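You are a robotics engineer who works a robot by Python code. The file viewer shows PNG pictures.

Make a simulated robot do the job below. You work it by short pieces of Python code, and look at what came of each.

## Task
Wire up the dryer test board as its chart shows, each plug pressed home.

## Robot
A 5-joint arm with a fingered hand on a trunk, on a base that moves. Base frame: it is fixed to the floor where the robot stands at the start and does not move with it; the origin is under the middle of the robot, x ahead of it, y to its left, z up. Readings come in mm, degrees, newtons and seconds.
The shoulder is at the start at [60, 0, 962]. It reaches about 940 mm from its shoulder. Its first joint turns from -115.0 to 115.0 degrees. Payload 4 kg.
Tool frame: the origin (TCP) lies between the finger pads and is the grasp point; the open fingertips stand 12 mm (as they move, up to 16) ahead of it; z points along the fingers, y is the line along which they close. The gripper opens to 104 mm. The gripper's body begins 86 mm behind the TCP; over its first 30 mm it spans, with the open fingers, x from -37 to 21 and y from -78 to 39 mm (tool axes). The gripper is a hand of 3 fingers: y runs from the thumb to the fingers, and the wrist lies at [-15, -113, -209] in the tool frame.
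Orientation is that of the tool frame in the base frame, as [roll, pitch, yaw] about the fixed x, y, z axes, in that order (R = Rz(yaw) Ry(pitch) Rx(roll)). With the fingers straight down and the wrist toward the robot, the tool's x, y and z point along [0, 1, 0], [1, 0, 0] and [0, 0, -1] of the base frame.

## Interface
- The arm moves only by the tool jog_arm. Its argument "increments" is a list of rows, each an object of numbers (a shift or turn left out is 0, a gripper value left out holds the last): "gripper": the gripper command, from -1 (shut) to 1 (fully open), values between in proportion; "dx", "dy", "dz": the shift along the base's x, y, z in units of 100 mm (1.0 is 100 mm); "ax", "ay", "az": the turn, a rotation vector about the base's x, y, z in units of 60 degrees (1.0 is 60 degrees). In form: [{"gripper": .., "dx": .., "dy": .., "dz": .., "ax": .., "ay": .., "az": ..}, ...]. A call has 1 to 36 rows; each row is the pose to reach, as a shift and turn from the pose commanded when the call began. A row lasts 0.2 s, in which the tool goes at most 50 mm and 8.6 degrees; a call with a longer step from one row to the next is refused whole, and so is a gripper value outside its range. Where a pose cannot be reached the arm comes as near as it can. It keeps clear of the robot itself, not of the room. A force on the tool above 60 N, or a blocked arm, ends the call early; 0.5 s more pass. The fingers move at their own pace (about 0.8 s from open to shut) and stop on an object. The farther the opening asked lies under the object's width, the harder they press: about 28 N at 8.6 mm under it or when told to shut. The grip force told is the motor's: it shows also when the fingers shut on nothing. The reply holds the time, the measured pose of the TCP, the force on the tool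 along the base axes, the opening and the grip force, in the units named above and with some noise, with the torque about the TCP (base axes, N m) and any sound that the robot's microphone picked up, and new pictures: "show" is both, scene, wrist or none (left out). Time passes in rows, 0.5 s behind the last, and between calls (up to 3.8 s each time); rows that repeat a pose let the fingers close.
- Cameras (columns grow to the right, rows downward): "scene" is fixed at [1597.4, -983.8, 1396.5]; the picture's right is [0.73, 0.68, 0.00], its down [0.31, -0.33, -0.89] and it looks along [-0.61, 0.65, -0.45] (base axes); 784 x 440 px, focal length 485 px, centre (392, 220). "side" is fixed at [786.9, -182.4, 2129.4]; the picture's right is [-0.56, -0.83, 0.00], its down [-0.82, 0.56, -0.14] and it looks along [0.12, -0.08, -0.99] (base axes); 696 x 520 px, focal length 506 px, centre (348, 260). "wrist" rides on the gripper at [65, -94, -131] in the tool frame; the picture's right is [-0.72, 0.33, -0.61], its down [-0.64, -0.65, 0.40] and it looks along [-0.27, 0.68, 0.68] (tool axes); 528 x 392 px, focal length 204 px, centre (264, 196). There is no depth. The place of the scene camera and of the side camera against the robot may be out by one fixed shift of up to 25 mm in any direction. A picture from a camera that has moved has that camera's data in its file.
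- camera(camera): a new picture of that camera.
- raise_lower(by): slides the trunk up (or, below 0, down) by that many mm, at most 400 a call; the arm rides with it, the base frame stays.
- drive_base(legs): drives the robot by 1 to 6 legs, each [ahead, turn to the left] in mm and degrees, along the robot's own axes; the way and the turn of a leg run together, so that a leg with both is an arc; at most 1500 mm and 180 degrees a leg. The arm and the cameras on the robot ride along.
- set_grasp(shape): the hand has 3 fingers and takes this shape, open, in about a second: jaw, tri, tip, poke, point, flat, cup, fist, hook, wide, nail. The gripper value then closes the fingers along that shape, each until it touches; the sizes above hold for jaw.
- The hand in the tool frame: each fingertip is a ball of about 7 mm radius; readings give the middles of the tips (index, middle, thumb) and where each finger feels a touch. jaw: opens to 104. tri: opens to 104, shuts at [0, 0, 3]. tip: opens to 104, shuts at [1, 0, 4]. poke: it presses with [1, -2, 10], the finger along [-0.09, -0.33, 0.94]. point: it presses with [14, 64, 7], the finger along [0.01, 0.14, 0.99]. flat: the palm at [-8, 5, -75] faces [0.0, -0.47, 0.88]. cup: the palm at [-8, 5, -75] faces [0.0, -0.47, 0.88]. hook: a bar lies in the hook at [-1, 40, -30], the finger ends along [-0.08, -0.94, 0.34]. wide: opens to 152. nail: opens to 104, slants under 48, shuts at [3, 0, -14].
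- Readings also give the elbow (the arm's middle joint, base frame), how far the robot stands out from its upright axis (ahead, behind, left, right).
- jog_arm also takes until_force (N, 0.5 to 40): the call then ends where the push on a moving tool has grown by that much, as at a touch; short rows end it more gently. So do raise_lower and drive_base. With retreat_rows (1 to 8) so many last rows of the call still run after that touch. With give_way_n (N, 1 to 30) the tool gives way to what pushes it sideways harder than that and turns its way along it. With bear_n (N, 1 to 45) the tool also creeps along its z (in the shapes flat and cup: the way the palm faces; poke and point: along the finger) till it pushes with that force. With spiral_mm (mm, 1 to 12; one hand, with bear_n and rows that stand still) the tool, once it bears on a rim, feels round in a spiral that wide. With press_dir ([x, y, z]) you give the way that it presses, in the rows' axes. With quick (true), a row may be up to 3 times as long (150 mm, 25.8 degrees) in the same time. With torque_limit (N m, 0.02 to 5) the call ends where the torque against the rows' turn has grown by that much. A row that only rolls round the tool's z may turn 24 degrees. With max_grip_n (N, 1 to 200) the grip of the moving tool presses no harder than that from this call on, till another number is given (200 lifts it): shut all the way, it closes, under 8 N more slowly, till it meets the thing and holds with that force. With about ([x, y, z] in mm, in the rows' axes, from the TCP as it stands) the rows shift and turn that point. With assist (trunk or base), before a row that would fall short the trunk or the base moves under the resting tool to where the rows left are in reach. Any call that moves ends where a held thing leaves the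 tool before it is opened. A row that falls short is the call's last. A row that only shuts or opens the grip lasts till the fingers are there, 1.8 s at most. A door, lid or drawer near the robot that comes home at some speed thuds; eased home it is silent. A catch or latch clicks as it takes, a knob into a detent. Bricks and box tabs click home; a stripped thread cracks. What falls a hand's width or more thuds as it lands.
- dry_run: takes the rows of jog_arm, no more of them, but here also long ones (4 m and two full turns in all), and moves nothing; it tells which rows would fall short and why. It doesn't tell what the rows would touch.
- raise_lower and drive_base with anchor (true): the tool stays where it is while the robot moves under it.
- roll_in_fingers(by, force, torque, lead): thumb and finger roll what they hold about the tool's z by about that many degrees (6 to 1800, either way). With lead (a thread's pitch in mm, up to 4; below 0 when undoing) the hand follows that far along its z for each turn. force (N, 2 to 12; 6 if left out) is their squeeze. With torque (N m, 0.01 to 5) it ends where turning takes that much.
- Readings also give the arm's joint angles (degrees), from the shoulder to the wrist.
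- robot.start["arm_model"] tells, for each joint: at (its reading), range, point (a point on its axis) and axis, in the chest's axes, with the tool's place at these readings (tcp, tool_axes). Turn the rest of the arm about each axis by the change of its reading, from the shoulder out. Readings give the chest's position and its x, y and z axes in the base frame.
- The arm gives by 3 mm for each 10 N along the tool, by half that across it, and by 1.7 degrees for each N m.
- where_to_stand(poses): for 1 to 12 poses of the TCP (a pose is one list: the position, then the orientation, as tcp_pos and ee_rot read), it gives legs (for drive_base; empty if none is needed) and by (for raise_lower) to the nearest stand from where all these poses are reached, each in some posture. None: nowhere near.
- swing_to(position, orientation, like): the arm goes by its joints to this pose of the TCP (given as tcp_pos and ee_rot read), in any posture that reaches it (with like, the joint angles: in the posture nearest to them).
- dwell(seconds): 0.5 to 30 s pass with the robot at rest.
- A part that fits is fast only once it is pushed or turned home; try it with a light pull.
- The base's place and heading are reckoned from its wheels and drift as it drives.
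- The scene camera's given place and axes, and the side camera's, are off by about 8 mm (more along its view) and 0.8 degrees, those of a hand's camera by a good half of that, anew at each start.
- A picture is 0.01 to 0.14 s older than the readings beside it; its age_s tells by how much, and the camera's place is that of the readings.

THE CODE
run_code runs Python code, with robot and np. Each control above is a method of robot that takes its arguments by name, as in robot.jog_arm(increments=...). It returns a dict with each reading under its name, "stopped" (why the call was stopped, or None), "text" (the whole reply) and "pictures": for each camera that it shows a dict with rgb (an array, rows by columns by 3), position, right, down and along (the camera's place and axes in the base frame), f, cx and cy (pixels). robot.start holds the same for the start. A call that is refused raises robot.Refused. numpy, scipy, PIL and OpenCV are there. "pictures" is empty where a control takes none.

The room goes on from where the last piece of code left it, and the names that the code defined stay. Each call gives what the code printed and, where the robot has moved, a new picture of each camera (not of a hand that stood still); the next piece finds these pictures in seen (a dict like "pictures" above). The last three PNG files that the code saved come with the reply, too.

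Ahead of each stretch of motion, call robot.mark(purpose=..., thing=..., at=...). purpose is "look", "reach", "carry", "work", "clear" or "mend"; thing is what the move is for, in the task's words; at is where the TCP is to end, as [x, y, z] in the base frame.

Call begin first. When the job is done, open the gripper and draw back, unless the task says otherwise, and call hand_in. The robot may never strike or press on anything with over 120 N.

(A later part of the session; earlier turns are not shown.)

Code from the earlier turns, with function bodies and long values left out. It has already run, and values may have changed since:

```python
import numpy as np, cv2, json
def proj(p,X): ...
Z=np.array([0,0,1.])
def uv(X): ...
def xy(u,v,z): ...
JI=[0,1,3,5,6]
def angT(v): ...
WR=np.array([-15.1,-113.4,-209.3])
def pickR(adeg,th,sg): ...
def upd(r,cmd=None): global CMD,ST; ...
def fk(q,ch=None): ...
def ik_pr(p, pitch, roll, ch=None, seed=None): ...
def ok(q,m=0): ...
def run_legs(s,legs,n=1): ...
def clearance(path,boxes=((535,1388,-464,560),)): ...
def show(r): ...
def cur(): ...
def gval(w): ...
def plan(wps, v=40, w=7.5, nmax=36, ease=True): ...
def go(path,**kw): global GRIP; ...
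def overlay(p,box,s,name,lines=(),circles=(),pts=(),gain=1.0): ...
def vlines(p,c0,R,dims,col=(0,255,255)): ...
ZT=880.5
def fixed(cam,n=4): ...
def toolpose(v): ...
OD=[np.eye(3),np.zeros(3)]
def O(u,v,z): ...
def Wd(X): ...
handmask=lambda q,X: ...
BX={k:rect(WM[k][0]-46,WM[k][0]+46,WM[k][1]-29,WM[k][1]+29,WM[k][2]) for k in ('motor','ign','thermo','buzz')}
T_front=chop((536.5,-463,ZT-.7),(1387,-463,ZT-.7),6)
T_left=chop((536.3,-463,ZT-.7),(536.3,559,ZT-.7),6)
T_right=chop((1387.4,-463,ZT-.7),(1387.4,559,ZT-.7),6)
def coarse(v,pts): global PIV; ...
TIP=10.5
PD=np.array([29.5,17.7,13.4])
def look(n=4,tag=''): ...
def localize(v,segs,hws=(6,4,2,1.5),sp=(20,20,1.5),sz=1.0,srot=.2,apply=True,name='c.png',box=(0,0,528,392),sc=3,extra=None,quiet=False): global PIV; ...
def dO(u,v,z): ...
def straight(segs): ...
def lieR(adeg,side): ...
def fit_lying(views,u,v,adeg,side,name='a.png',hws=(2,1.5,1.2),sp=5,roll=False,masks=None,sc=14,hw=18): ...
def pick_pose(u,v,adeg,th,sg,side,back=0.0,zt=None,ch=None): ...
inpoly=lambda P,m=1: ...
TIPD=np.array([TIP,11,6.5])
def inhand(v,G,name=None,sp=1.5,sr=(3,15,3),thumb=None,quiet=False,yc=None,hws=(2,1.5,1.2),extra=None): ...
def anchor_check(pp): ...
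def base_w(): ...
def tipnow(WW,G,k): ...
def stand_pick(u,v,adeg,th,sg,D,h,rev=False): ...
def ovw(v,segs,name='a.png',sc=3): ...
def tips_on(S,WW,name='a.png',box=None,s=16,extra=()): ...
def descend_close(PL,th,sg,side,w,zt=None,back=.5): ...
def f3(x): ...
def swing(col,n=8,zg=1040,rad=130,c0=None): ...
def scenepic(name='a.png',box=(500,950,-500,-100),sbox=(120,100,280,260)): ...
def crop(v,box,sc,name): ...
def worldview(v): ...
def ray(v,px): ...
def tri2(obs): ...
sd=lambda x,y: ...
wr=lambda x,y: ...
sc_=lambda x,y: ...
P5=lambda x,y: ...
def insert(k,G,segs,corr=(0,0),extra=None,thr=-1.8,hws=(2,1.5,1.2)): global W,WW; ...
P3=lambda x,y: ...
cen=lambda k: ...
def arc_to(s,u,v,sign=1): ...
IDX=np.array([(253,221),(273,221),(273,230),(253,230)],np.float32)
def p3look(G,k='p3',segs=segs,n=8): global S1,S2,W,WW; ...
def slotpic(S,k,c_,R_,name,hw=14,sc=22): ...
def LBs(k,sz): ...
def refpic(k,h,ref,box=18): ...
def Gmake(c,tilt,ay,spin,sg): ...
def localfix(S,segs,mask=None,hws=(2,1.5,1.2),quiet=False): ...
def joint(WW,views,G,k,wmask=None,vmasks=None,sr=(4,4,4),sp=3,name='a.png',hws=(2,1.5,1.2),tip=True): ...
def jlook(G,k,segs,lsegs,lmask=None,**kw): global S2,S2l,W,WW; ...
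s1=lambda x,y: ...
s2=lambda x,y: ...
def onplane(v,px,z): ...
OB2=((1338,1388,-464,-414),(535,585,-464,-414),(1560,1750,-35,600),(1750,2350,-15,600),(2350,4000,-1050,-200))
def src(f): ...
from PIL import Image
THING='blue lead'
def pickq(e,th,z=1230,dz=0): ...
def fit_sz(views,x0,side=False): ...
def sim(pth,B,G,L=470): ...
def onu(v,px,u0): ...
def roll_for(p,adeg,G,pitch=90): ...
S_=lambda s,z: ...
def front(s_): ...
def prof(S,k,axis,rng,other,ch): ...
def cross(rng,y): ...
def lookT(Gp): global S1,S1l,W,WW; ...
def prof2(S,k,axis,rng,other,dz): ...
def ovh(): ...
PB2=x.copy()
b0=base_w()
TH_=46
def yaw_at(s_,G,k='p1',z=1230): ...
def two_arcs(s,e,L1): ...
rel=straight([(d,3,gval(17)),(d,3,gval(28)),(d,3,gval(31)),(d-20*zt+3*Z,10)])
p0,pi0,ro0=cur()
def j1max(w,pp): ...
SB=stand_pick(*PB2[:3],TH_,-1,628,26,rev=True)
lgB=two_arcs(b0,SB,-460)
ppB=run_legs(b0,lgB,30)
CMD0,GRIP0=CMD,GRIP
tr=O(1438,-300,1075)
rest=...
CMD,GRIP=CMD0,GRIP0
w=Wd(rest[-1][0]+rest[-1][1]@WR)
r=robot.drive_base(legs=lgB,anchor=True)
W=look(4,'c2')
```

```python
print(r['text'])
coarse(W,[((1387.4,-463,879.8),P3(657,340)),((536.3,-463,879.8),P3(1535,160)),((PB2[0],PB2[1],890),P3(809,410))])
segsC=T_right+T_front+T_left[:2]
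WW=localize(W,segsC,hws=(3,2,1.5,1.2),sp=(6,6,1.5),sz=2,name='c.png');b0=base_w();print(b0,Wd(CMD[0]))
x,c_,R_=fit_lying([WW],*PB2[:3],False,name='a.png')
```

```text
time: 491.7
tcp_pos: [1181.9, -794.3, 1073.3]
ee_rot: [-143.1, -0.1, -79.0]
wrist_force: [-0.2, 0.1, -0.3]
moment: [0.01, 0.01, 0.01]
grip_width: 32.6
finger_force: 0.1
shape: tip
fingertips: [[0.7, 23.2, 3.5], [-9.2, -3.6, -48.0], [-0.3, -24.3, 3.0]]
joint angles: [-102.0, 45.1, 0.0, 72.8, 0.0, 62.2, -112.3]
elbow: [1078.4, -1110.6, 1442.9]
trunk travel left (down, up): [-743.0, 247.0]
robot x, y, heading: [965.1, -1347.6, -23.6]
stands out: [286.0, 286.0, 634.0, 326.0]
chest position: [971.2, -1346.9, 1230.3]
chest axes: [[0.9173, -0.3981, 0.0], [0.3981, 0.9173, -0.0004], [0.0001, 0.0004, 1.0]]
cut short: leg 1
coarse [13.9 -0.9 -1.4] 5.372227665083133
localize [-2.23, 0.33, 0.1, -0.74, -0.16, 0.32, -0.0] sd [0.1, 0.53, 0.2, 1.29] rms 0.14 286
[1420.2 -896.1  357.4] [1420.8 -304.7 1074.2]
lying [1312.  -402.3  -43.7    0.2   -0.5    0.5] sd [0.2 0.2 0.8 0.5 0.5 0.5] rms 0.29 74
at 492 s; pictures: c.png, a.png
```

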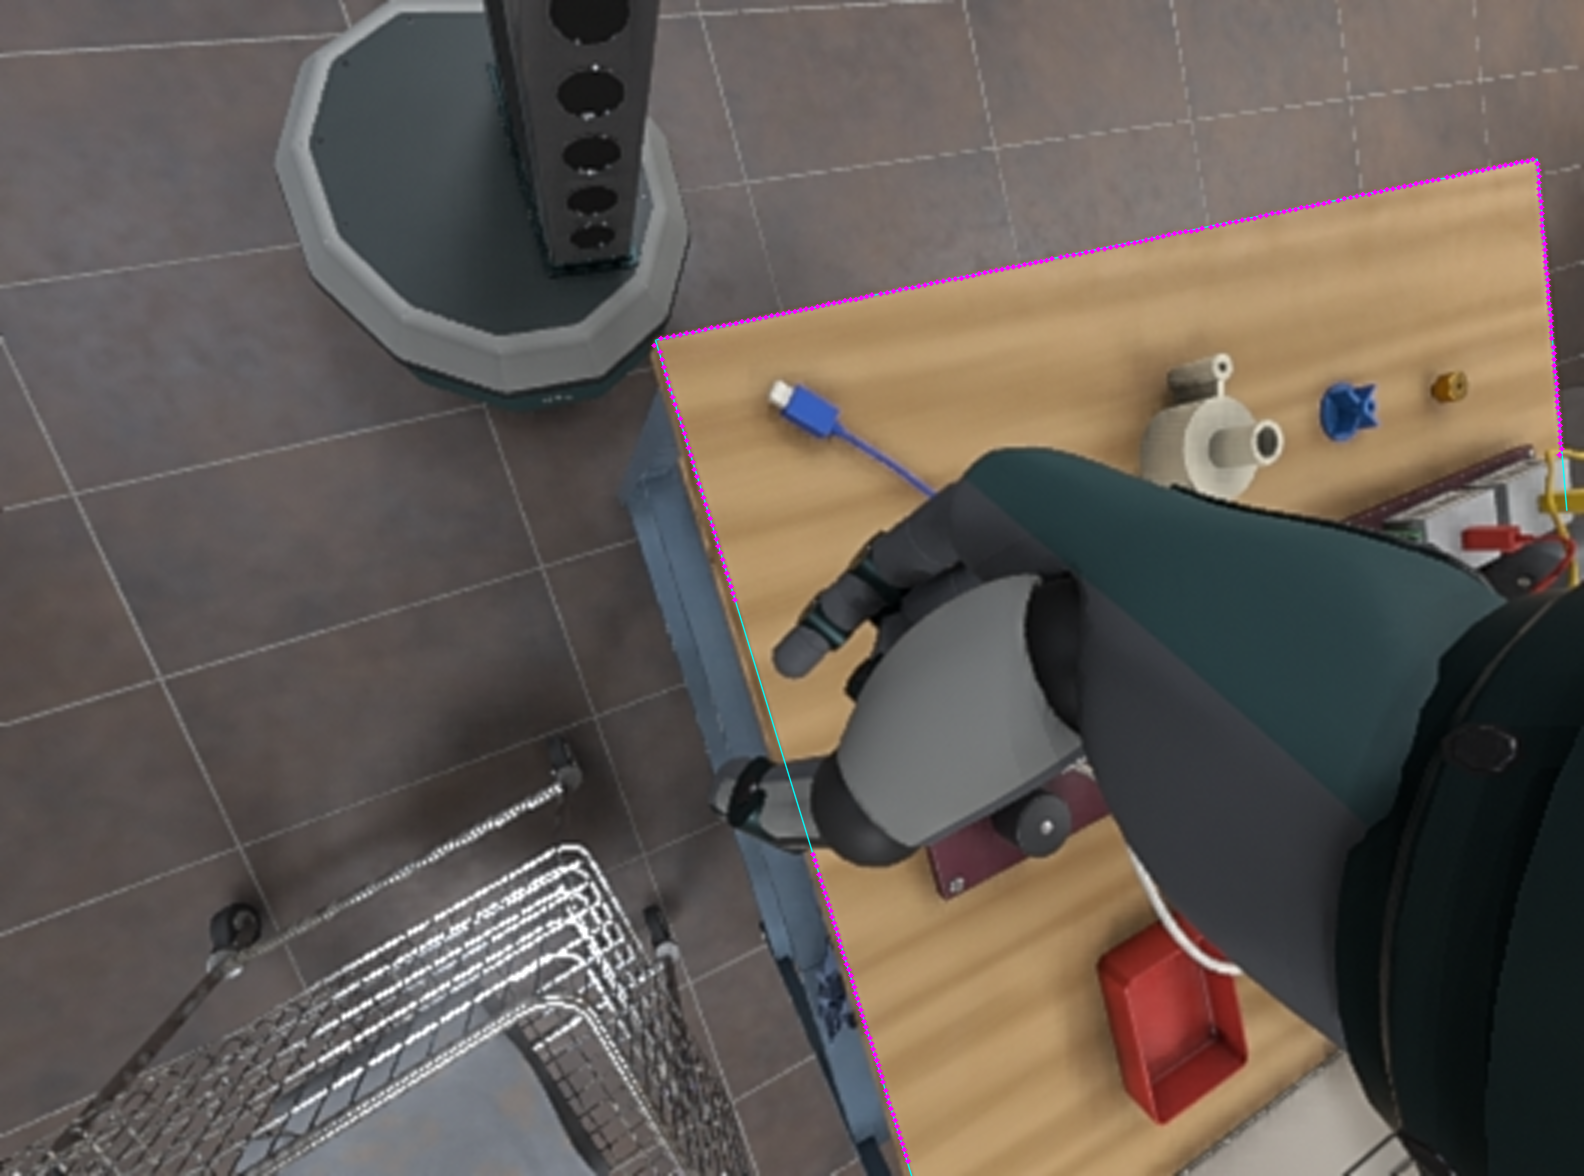

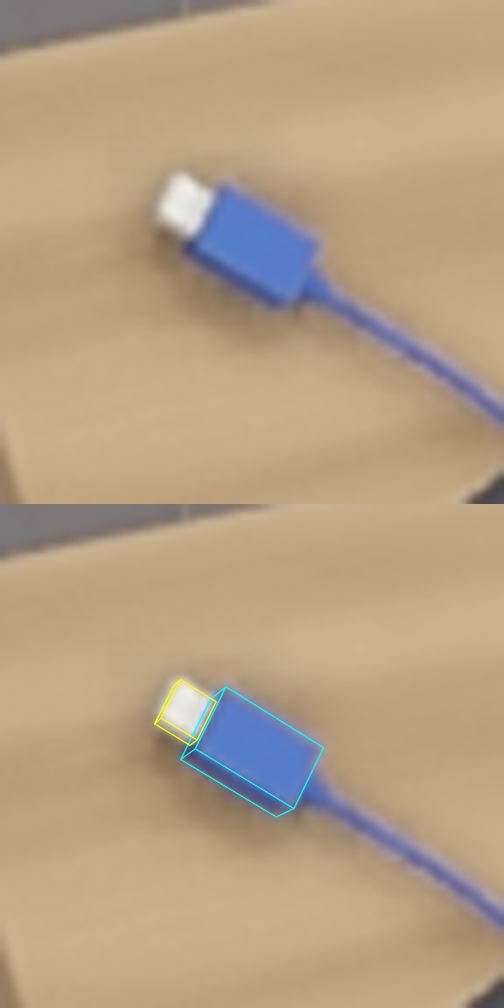

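```python
PB2=np.array([1312.6,-402.6,-43.5]);b0[2]=(b0[2]+180)%360-180
SB=stand_pick(*PB2[:3],TH_,-1,630,26,rev=True);l=arc_to(b0,SB[0],SB[1],-1);lgB=l+[[0,float(SB[2]-b0[2]-l[0][1])]];ppB=run_legs(b0,lgB,30);print(SB,lgB,clearance(ppB,OB2))
anchor_check(ppB[:3]);anchor_check(ppB)
r=robot.drive_base(legs=lgB,anchor=True);upd(r);show(r);print(base_w(),Wd(CMD[0]),cur()[1:])
W=look(4,'c3');ovw(W,segsC,'a.png')
```

```text
[1221.8 -865.8   26. ] [[-201.05404140306544, -12.05225444849657], [0, 40.702170758147986]] 77.38890539984405
wrist distance 599.0 601.0 joint 1 101.0 102.0
wrist distance 546.0 601.0 joint 1 53.0 102.0
stopped: None | t 502.6 | tcp(uv) [1383.4 -306.5 1073.8] rot [-143.0, -0.1, -78.2] F [-1.3, 0.1, -0.6] M [0.02, 0.01, -0.04] w 32.6 f 0.1
   q [-53.2, 35.9, 0.0, 89.2, 0.0, 55.0, -133.0] base [1200.5 -874.7   27. ] chest z 1229.6 tips [[0.7, 23.2, 3.5], [-9.2, -3.6, -48.0], [-0.3, -24.3, 3.0]] {}
[1226.8 -867.    26.5] [1414.5 -300.3 1074.7] (np.float64(90.06857163821424), np.float64(-132.72315639765466))
at 503 s; pictures: scene, wrist, side, a.png
```

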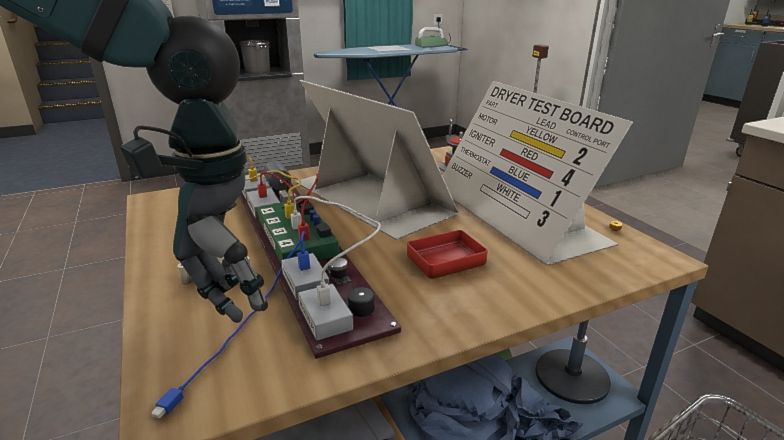

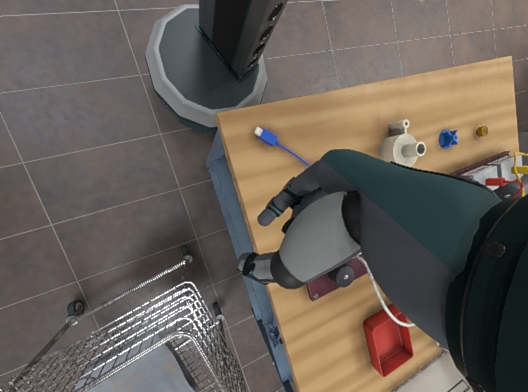

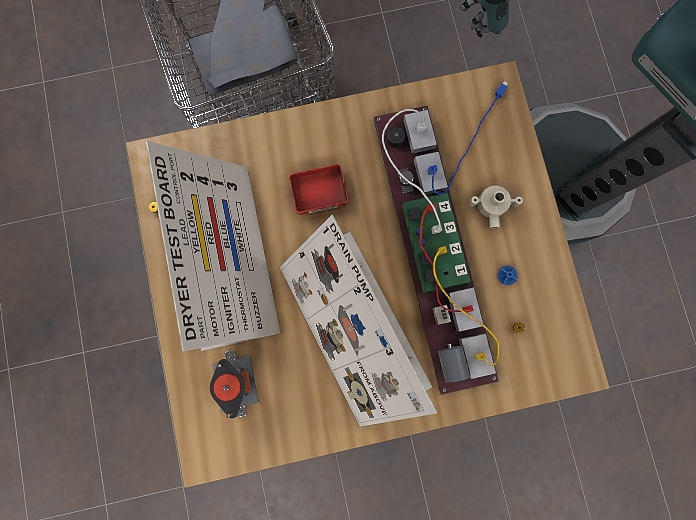

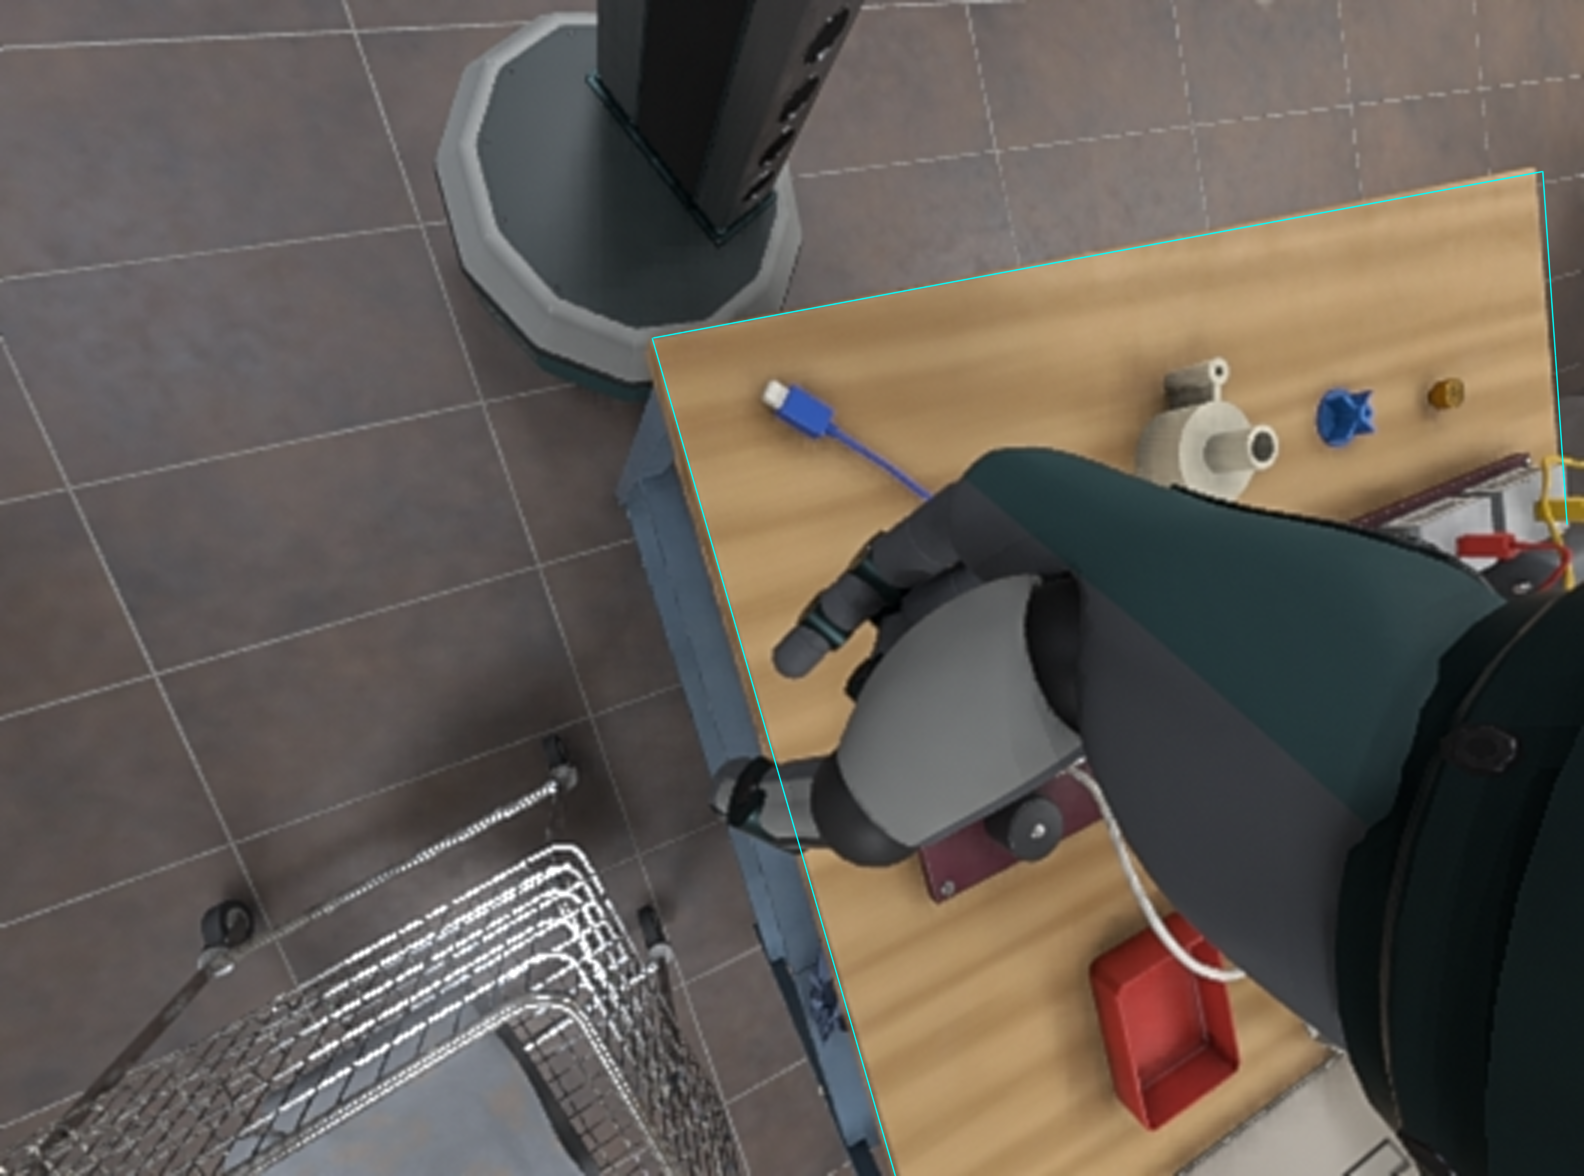

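```python
WW=localize(W,segsC,hws=(4,3,2,1.5,1.2),sp=(6,6,1.0),sz=2,name=None);print(base_w(),Wd(CMD[0]))
x,c_,R_=fit_lying([WW],*PB2[:3],False,name=None);Wc3=WW
TH_=46
p,pi,ro,er=pick_pose(*PB2[:3],TH_,-1,False,zt=ZT+8.3,back=.5);q=ik_pr(p,pi,ro);R=fk(q)[1];print(pi,ro,er,q[JI],'wrist',Wd(p+R@WR),'to buzzer plug top',np.linalg.norm(Wd(p+R@WR)-[1243.4,-168.3,960]))
pth=plan([(p+dO(25,18,105),125,-124),(p+32*Z,pi,ro,gval(33))],v=28,w=6)
for p_,R,g,q in pth[::2]+pth[-1:]: print(Wd(p_).round(),'wrist',Wd(p_+R@WR).round(),'cam',Wd(p_+R@np.array([65,-94,-131.])).round(),q[JI].round(),ok(q))
```

```text
localize [-0.43, -0.42, 0.39, 1.16, -0.1, 0.2, -0.02] sd [0.1, 0.54, 0.2, 1.3] rms 0.13 288
[1223.4 -865.2   26.1] [1415.  -299.9 1074.7]
lying [1311.7 -402.6  -43.7    0.2   -0.4    0.5] sd [0.2 0.2 0.8 0.5 0.5 0.5] rms 0.29 74
146.29804034165562 -119.79395159824396 [ 0.  -0.3  0.4] [ -64.8   83.3   48.3  104.7 -119.8] wrist [1269.4 -207.7 1025.1] to buzzer plug top 80.41295624492193
[1407. -309. 1070.] wrist [1371. -303. 1306.] cam [1440. -358. 1234.] [ -54.   37.   89.   58. -132.] True
[1377. -342. 1048.] wrist [1346. -290. 1279.] cam [1413. -358. 1217.] [ -57.   40.   87.   67. -129.] True
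[1352. -368. 1021.] wrist [1322. -272. 1238.] cam [1389. -351. 1190.] [ -60.   47.   83.   76. -126.] True
[1333. -384.  991.] wrist [1300. -248. 1184.] cam [1368. -334. 1154.] [ -62.   56.   76.   85. -124.] True
[1318. -396.  954.] wrist [1281. -225. 1116.] cam [1349. -315. 1105.] [ -64.   67.   65.   95. -121.] True
[1310. -400.  923.] wrist [1269. -208. 1057.] cam [1338. -298. 1061.] [ -65.   78.   53.  105. -120.] True
[1310. -400.  923.] wrist [1269. -208. 1057.] cam [1338. -298. 1061.] [ -65.   78.   53.  105. -120.] True
at 503 s; pictures: none, as the robot has not moved
```

```python
r=go(pth)
W=look(6,'c4');WW=localize(W,T_right[:2]+T_front[3:],hws=(3,2,1.5,1.2),sp=(1.5,1.5,.2),sz=1.0,name='c.png');print(uv(toolpose(WW)[0]),Wd(CMD[0]))
x,c_,R_=fit_lying([WW],*PB2[:3],False,name='a.png',masks=[lambda q:handmask(q,None)])
S2=fixed('scene',4);crop(S2,(110,190,400,440),4,'b.png')
```

```text
stopped: None | t 505.2 | tcp(uv) [1279.6 -410.8  920.6] rot [-179.9, -46.0, -63.6] F [-0.4, -0.2, -0.3] M [0.03, -0.03, -0.03] w 32.6 f 0.1
   q [-64.6, 77.9, 0.0, 53.8, 0.0, 104.5, -119.9] base [1200.3 -874.7   26.9] chest z 1229.6 tips [[0.7, 23.2, 3.5], [-9.2, -3.6, -48.0], [-0.3, -24.3, 3.0]] {"joints allow a turn about the tool's z of": [0.0, 0.0]}
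   cmd-meas [0.7 2.1 1.3] [-0.  -0.2  0.1]
localize [0.53, 1.43, 0.02, 0.49, -0.1, -0.07, -0.02] sd [0.27, 0.79, 0.15, 0.86] rms 0.10 71
[1310.6 -403.2  922.5] [1309.8 -401.9  922.7]
lying [1312.5 -402.7  -43.6    0.    -0.    -0. ] sd [3.9 3.8 9.1 0.5 0.5 0.5] rms 0.00 1
at 505 s; pictures: scene, wrist, side, c.png, a.png, b.png
```

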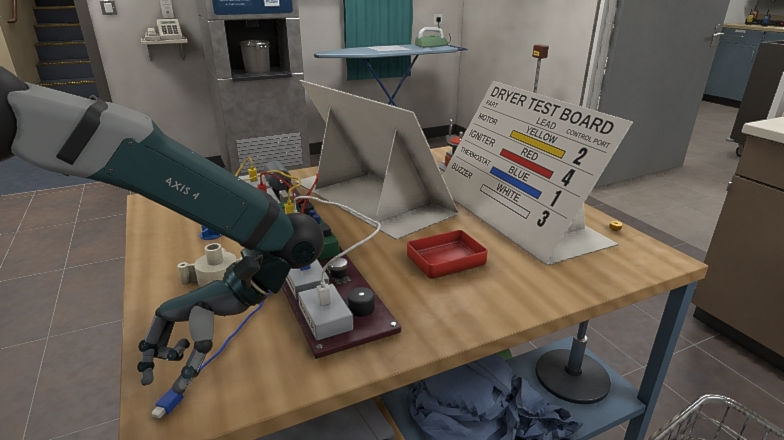

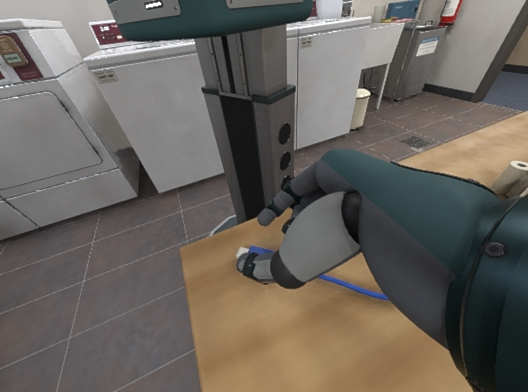

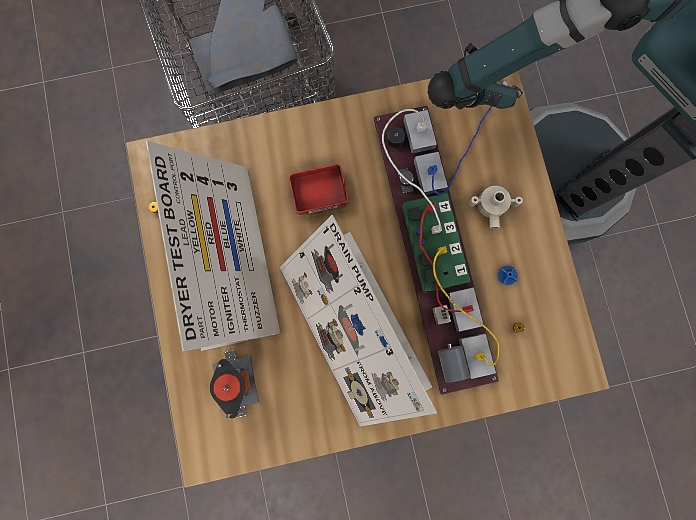

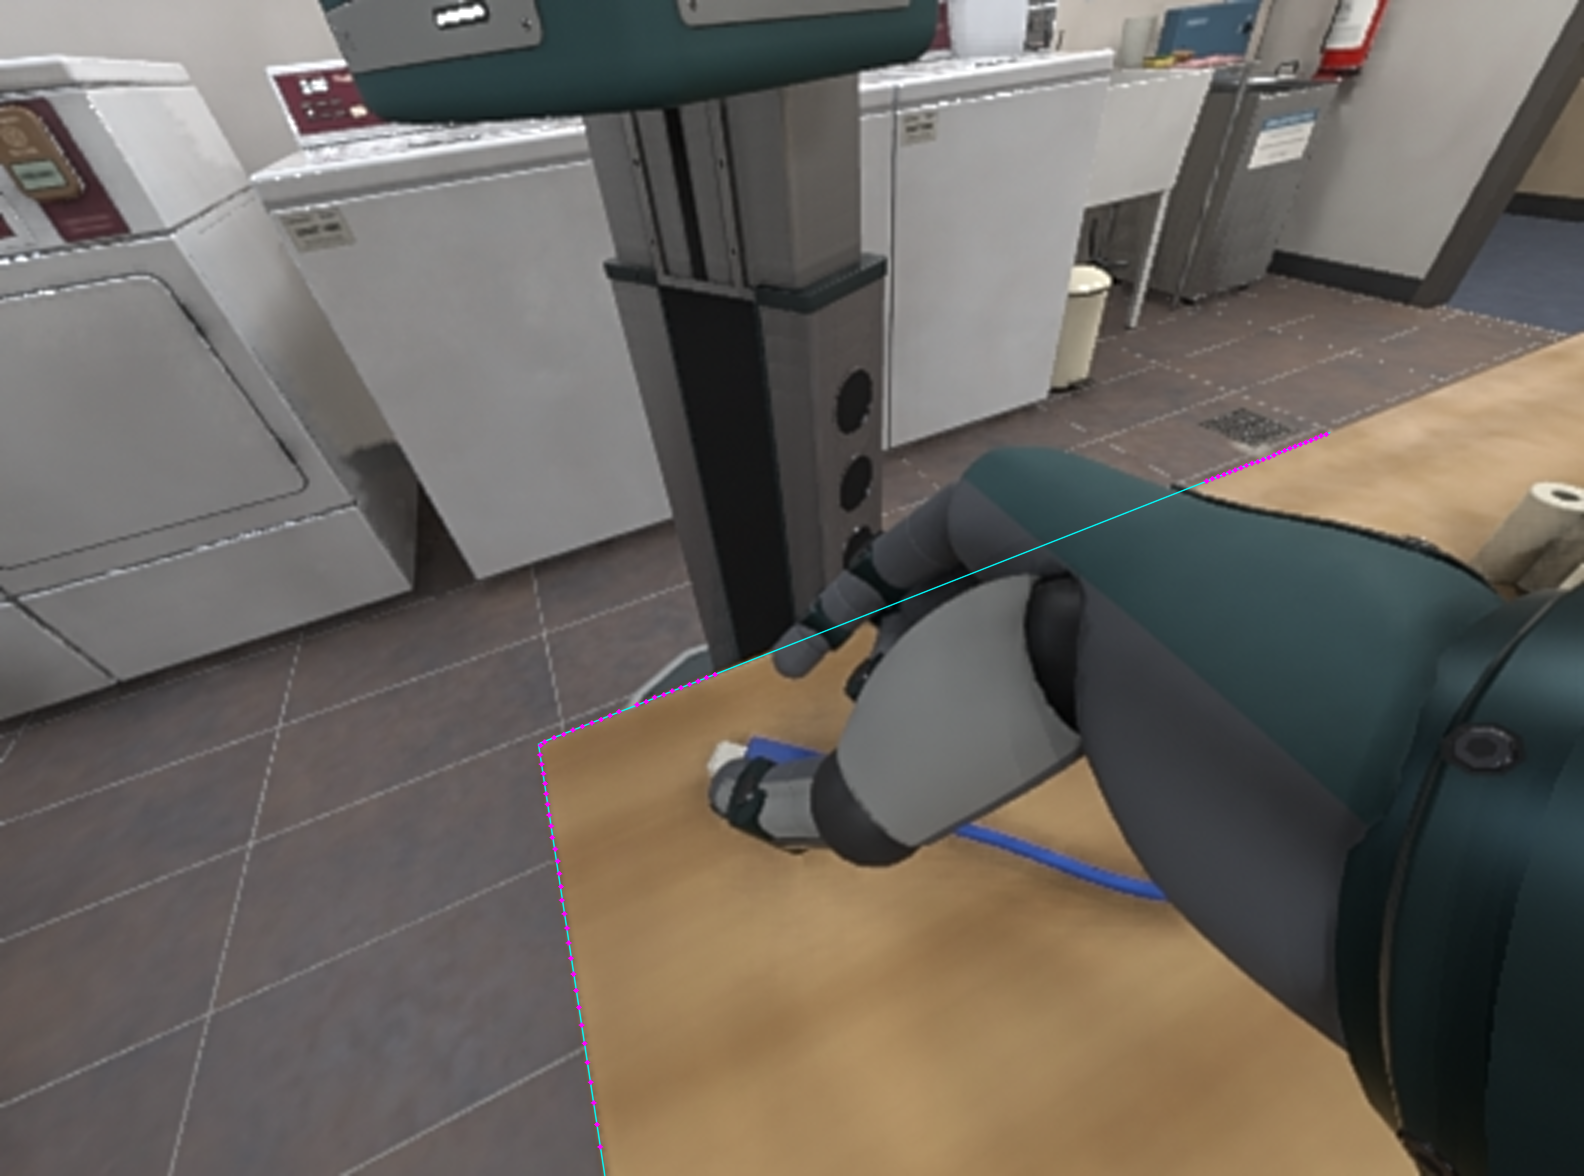

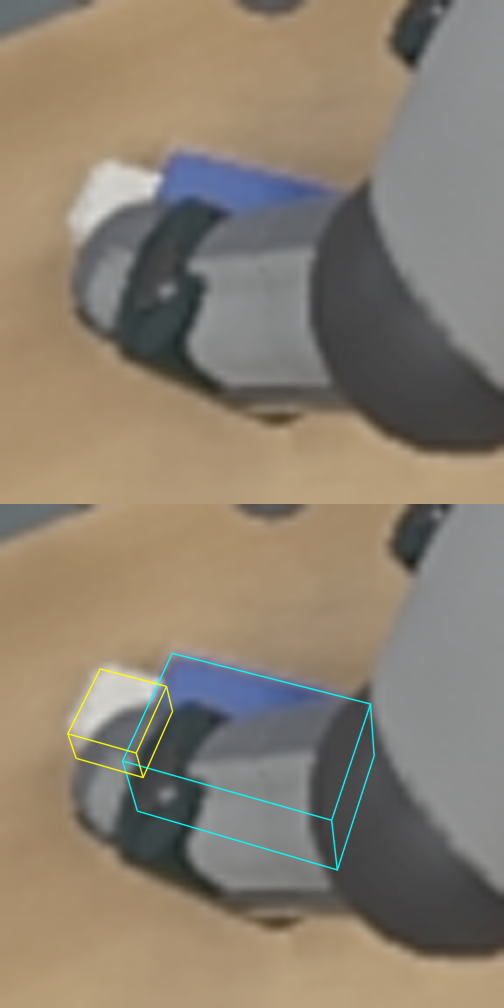

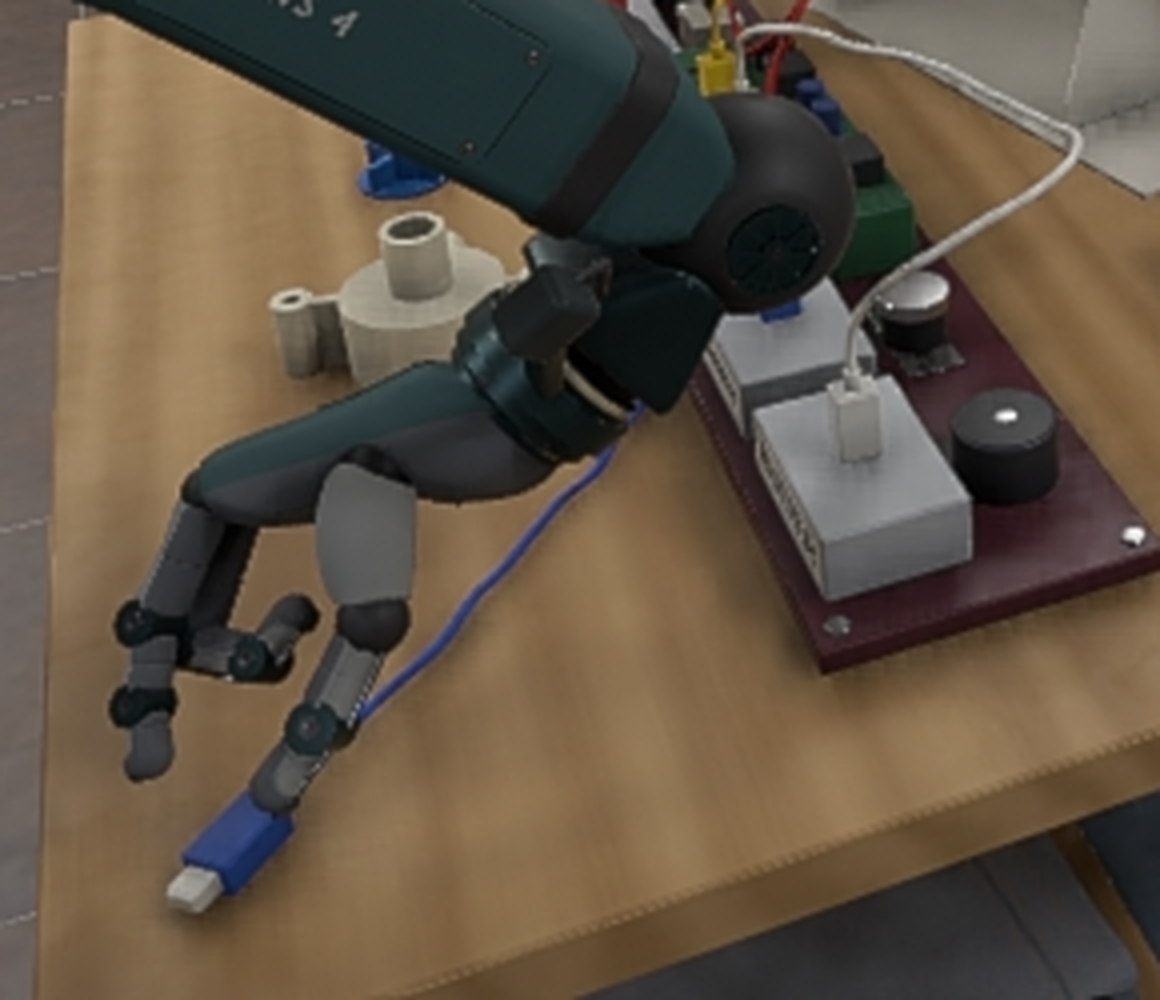

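```python
PL=np.array([1312.3,-402.7,-43.6])
r=descend_close(PL,TH_,-1,False,17,zt=ZT+8.3)
W=look(6,'c5');WW=localize(W,T_right[:2]+T_front[3:],hws=(3,2,1.5,1.2),sp=(1.,1.,.2),sz=1.0,name=None)
pw,Rw=toolpose(WW);G0=(Rw.T@(xy(PL[0],PL[1],ZT+PD[2]/2)-pw),Rw.T@lieR(PL[2],False));print(G0[0],np.degrees(np.arcsin(G0[1][2,0])))
G,_=inhand(W,Gmake((G0[0][0],.4,G0[0][2]),46,0,0,-1),name='a.png',sr=(3,5,3),extra=inpoly(IDX,0),hws=(3,2,1.5,1.2));print(r.get('touch'))
S2=fixed('scene',6);S2l=S2;G=joint(WW,[S2],G,'p1',name='b.png',vmasks=[None]) if False else G
c_,R_=pw+Rw@G[0],Rw@G[1];q=proj(S2,c_).round();Image.fromarray(np.hstack([overlay(S2,(*(q-36),*(q+36)),9,None,L,gain=1.3) for L in ([],vlines(S2,c_,R_,PD)+vlines(S2,c_+R_[:,0]*(PD[0]/2+TIP/2),R_,TIPD,(255,255,0)))])).save('b.png')
```

```text
to [1310.1 -400.6  890.7] from [1310.6 -403.2  922.5] [ 0.  -0.3  0.5]
stopped: stopped in row 9: the force on the tool changed by as much as was asked; the commanded pose now lies on the row's line, as far along as the tool got | t 507.8 | tcp(uv) [1279.9 -406.   892.1] rot [-179.8, -46.0, -63.8] F [0.4, 0.3, 2.6] M [0.01, 0.04, -0.03] w 34.2 f 0.1
   q [-64.6, 83.2, 0.0, 48.1, 0.0, 104.8, -119.9] base [1200.3 -874.7   26.9] chest z 1229.6 tips [[0.7, 23.2, 3.5], [-9.2, -3.6, -48.0], [-0.3, -24.3, 3.0]] {'touch': [[-5.3, 24.7, 11.4], None, [-5.3, -25.9, 10.6]], "joints allow a turn about the tool's z of": [0.0, 0.0], 'stopped in row 9': "the force on the tool changed by as much as was asked; the commanded pose now lies on the row's line, as far along as the tool got"}
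   cmd-meas [ 0.7 -1.3 -2.2] [-0.1 -0.3  0.2]
stopped: None | t 509.9 | tcp(uv) [1279.9 -406.5  892.5] rot [-179.6, -46.0, -63.9] F [-0.1, 0.1, 0.0] M [-0.01, 0.01, 0.02] w 14.5 f 12.9
   q [-64.6, 83.0, 0.0, 48.5, 0.0, 104.6, -119.9] base [1200.5 -874.6   26.9] chest z 1229.6 tips [[1.4, 11.1, 3.3], [-9.0, -2.8, -55.5], [0.2, -14.3, 1.8]] {'mean force': [0.06, -0.04, 0.13], 'touch': [[-1.0, 7.4, 4.0], None, [0.1, -10.1, 2.1]], "joints allow a turn about the tool's z of": [0.0, 0.0]}
   cmd-meas [0.  0.4 0.1] [-0.1  0.1 -0. ]
localize [-1.43, -0.36, -0.0, 0.08, -0.11, -0.19, 0.0] sd [0.24, 0.72, 0.15, 0.68] rms 0.11 92
[-2.   0.8  6.6] 46.185412542940135
in hand: centre [-1.3 -1.1  5.2] tilt 43.4 axis y -3.3 spin 3.2 change [ 0.7 -1.5 -1.4  4.6  2.4 -0.1] sd [0.2 0.3 0.4 1.1 1.1 0.8] rms 0.24 65
[[-1.0, 7.4, 4.0], None, [0.1, -10.1, 2.1]]
at 510 s; pictures: scene, wrist, side, a.png, b.png
```

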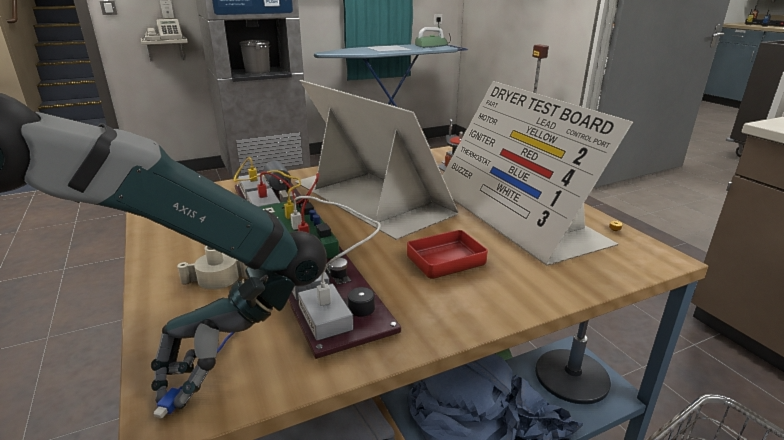

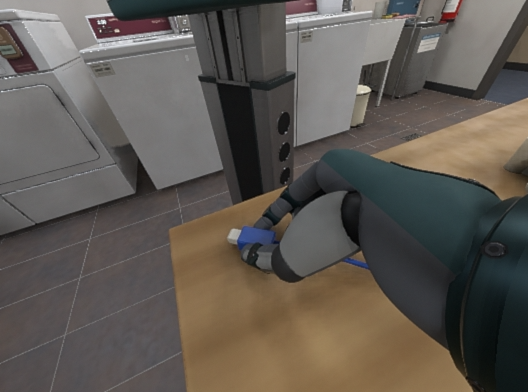

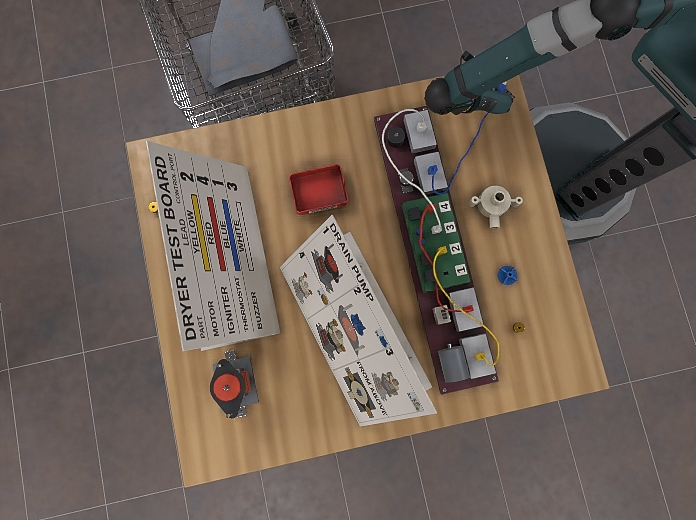

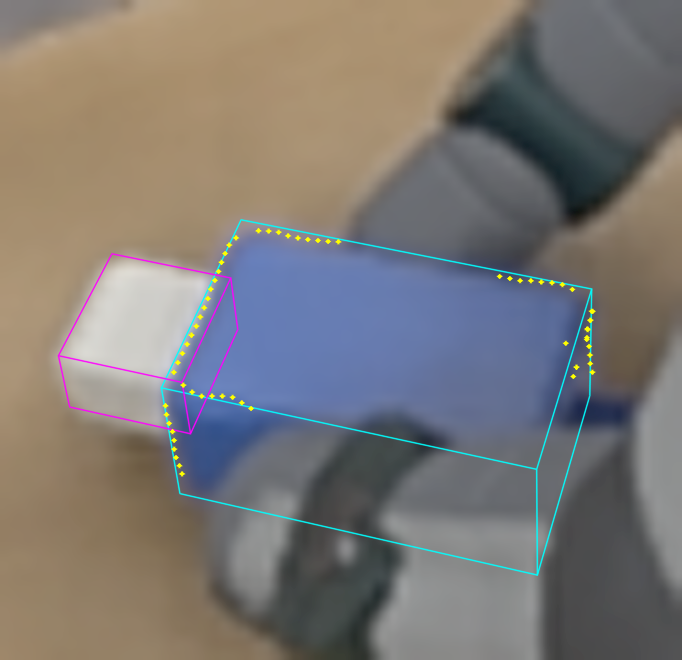

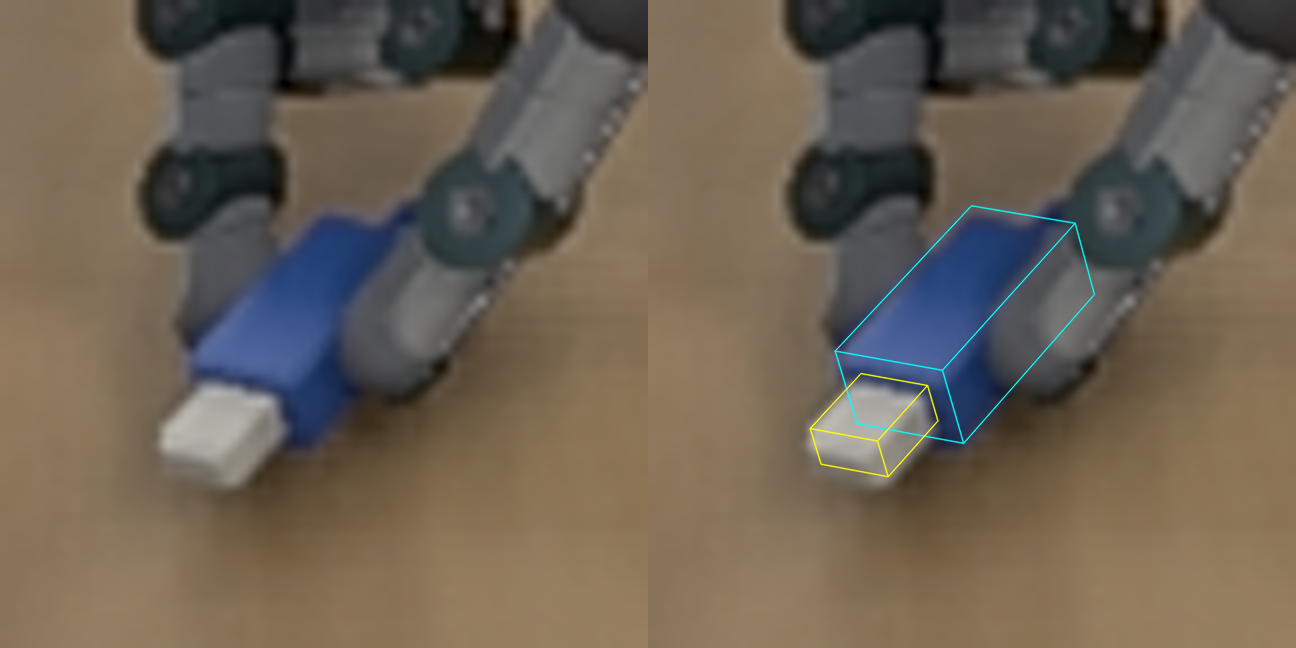

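```python
r2=robot.dwell(seconds=.5);print(r2['text'])
```

```text
time: 510.4
tcp_pos: [1044.8, -843.5, 892.6]
ee_rot: [-179.6, -46.0, -63.9]
wrist_force: [0.0, 0.3, -0.3]
mean force: [-0.24, -0.24, -0.2]
moment: [-0.01, -0.02, -0.02]
grip_width: 13.6
finger_force: 12.8
shape: tip
fingertips: [[2.3, 11.8, 3.4], [-8.6, -2.1, -57.8], [0.2, -15.7, 2.9]]
touch: [[1.8, 7.2, 3.9], -, [0.8, -11.1, 3.2]]
joint angles: [-64.6, 83.0, 0.0, 48.5, 0.0, 104.6, -119.9]
elbow: [977.5, -922.9, 1234.9]
trunk travel left (down, up): [-743.0, 247.0]
robot x, y, heading: [801.2, -1250.9, 5.4]
stands out: [388.0, 286.0, 636.0, 326.0]
chest position: [800.8, -1250.9, 1229.6]
chest axes: [[0.9952, 0.0981, 0.0], [-0.0981, 0.9952, -0.0003], [0.0, 0.0003, 1.0]]
at 510 s; pictures: scene, wrist, side
```

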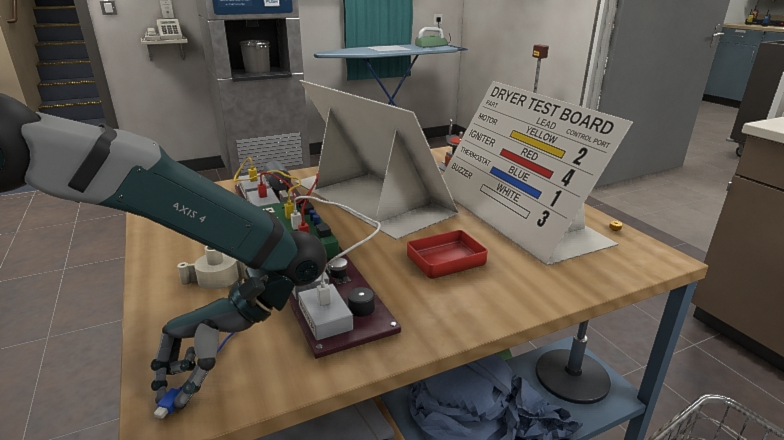

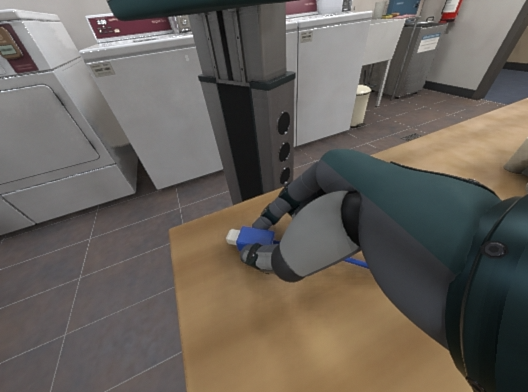

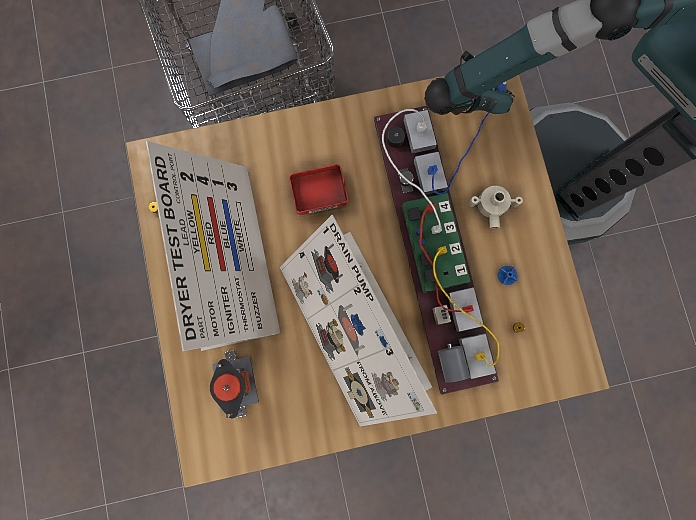

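```python
robot.mark(purpose='mend',thing='blue lead (free plug)',at=[float(k) for k in CMD[0]])
dd=OD[0]@(pickR(PL[2],TH_,-1)@np.array([0,-.8,0]))+dO(0,0,-.2)
r=go(straight([(dd*0,5,gval(21)),(dd,5,gval(21)),(dd,5,gval(18)),(dd,5,gval(14)),(dd,5,-1),(dd,5,-1),(dd,5,-1)]));print(r.get('touch'))
W=look(6,'c6');WW=localize(W,T_right[:2]+T_front[3:],hws=(3,2,1.5,1.2),sp=(1.,1.,.2),sz=1.0,name=None)
G1,_=inhand(W,G,name='a.png',sr=(3,5,3),extra=inpoly(IDX,0),hws=(3,2,1.5,1.2))
```

```text
stopped: None | t 512.9 | tcp(uv) [1279.9 -406.5  892.5] rot [-179.6, -46.0, -63.9] F [-0.4, 0.2, 1.3] M [0.02, -0.02, 0.0] w 11.9 f 28.0
   q [-64.6, 83.0, 0.0, 48.5, 0.0, 104.6, -119.9] base [1200.5 -874.6   26.9] chest z 1229.6 tips [[1.1, 12.9, 4.4], [-8.2, -3.0, -56.1], [-0.1, -12.8, 2.1]] {'mean force': [-0.21, -0.08, -0.07], 'touch': [[1.2, 9.9, 4.9], None, [0.1, -8.3, 1.6]], "joints allow a turn about the tool's z of": [0.0, 0.0]}
   cmd-meas [ 0.6  1.  -0.1] [-0.1  0.1 -0.1]
[[1.2, 9.9, 4.9], None, [0.1, -8.3, 1.6]]
localize [-0.01, 0.0, -0.0, 0.01, -0.14, -0.19, 0.0] sd [0.24, 0.72, 0.15, 0.68] rms 0.11 92
in hand: centre [-0.7  0.2  5.2] tilt 39.6 axis y -7.7 spin 3.5 change [ 0.6  1.2 -0.   3.1  3.5 -3. ] sd [0.2 0.3 0.4 1.  1.  0.7] rms 0.21 64
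at 513 s; pictures: scene, wrist, side, a.png
```

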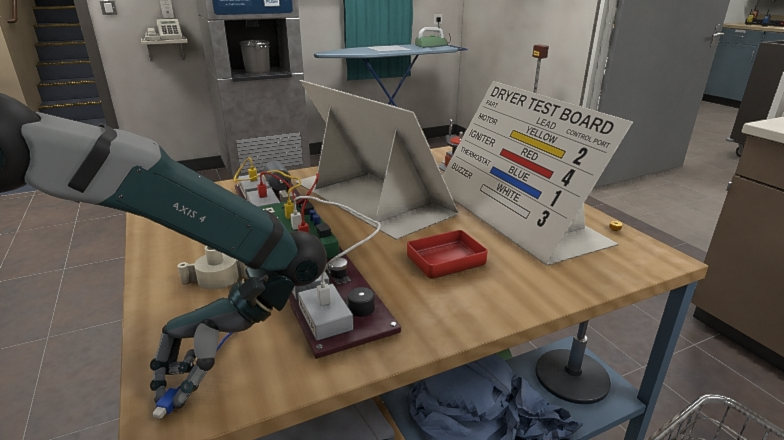

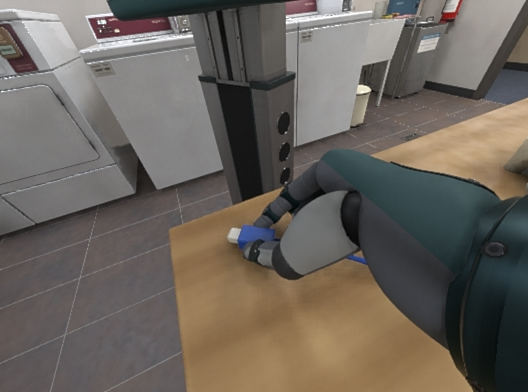

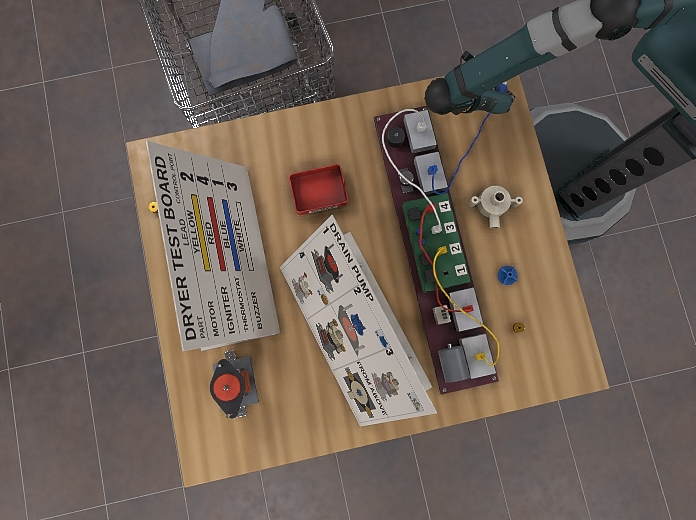

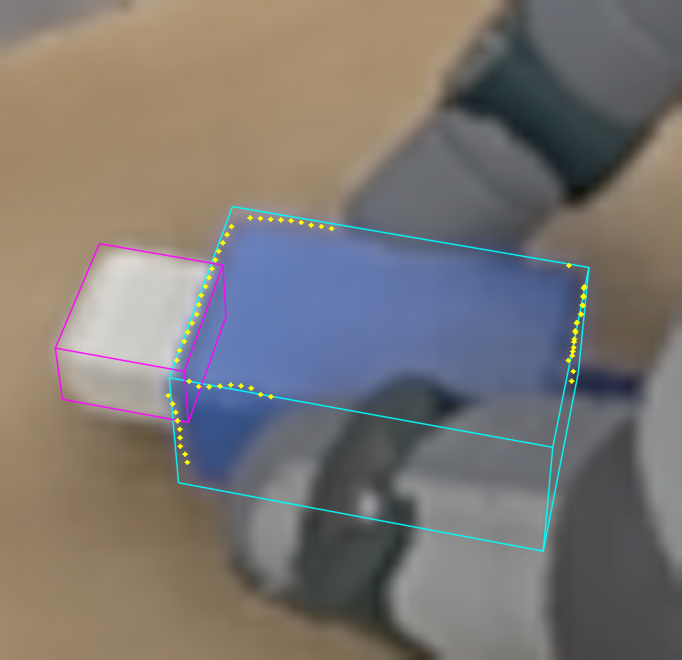

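```python
S2=fixed('scene',8)
S2l=localfix(S2,[((1250,-463,879.8),(1385,-463,879.8)),((1387.4,-420,879.8),(1387.4,-200,879.8))],hws=(2,1.5,1.2))
fm=inpoly(np.array([(172,396),(178,390),(190,385),(190,410),(172,410)],np.float32),0);fm2=inpoly(np.array([(150,385),(165,385),(165,398),(156,406),(150,406)],np.float32),0)
Gs=Gmake((-1.5,.3,5.8),45,-3,2,-1)
G2=joint(WW,[S2l],Gs,'p1',name='a.png',vmasks=[lambda q:fm(q) or fm2(q)],sr=(6,6,6))
a_=G2[1][:,0];print('ay',np.degrees(np.arcsin(a_[1])),'spin',np.degrees(np.arcsin(G2[1][1,2])))
pw,Rw=toolpose(WW);print(uv(pw+Rw@G2[0]),angT(Rw@a_),np.degrees(np.arcsin((Rw@a_)[2])))
```

```text
local shift [0.3 1.3] rms 0.13 53
joint [-0.5 -0.7  0.6  1.4  0.2  4.3  0.2] sd [0.1 0.1 0.2 0.6 0.7 0.5 0.1] rms 0.36 164 | centre [-0.8  1.1  5.6] tilt 45.9
tip end - socket [ 448.9 -276.8  -41.4] lean [ 46.5 -33.5] yaw -35.8
ay -7.328776058127647 spin 2.403487764124048
[1312.2 -403.   888.7] -35.76588106562627 -0.07050689535874416
at 513 s; pictures: a.png
```

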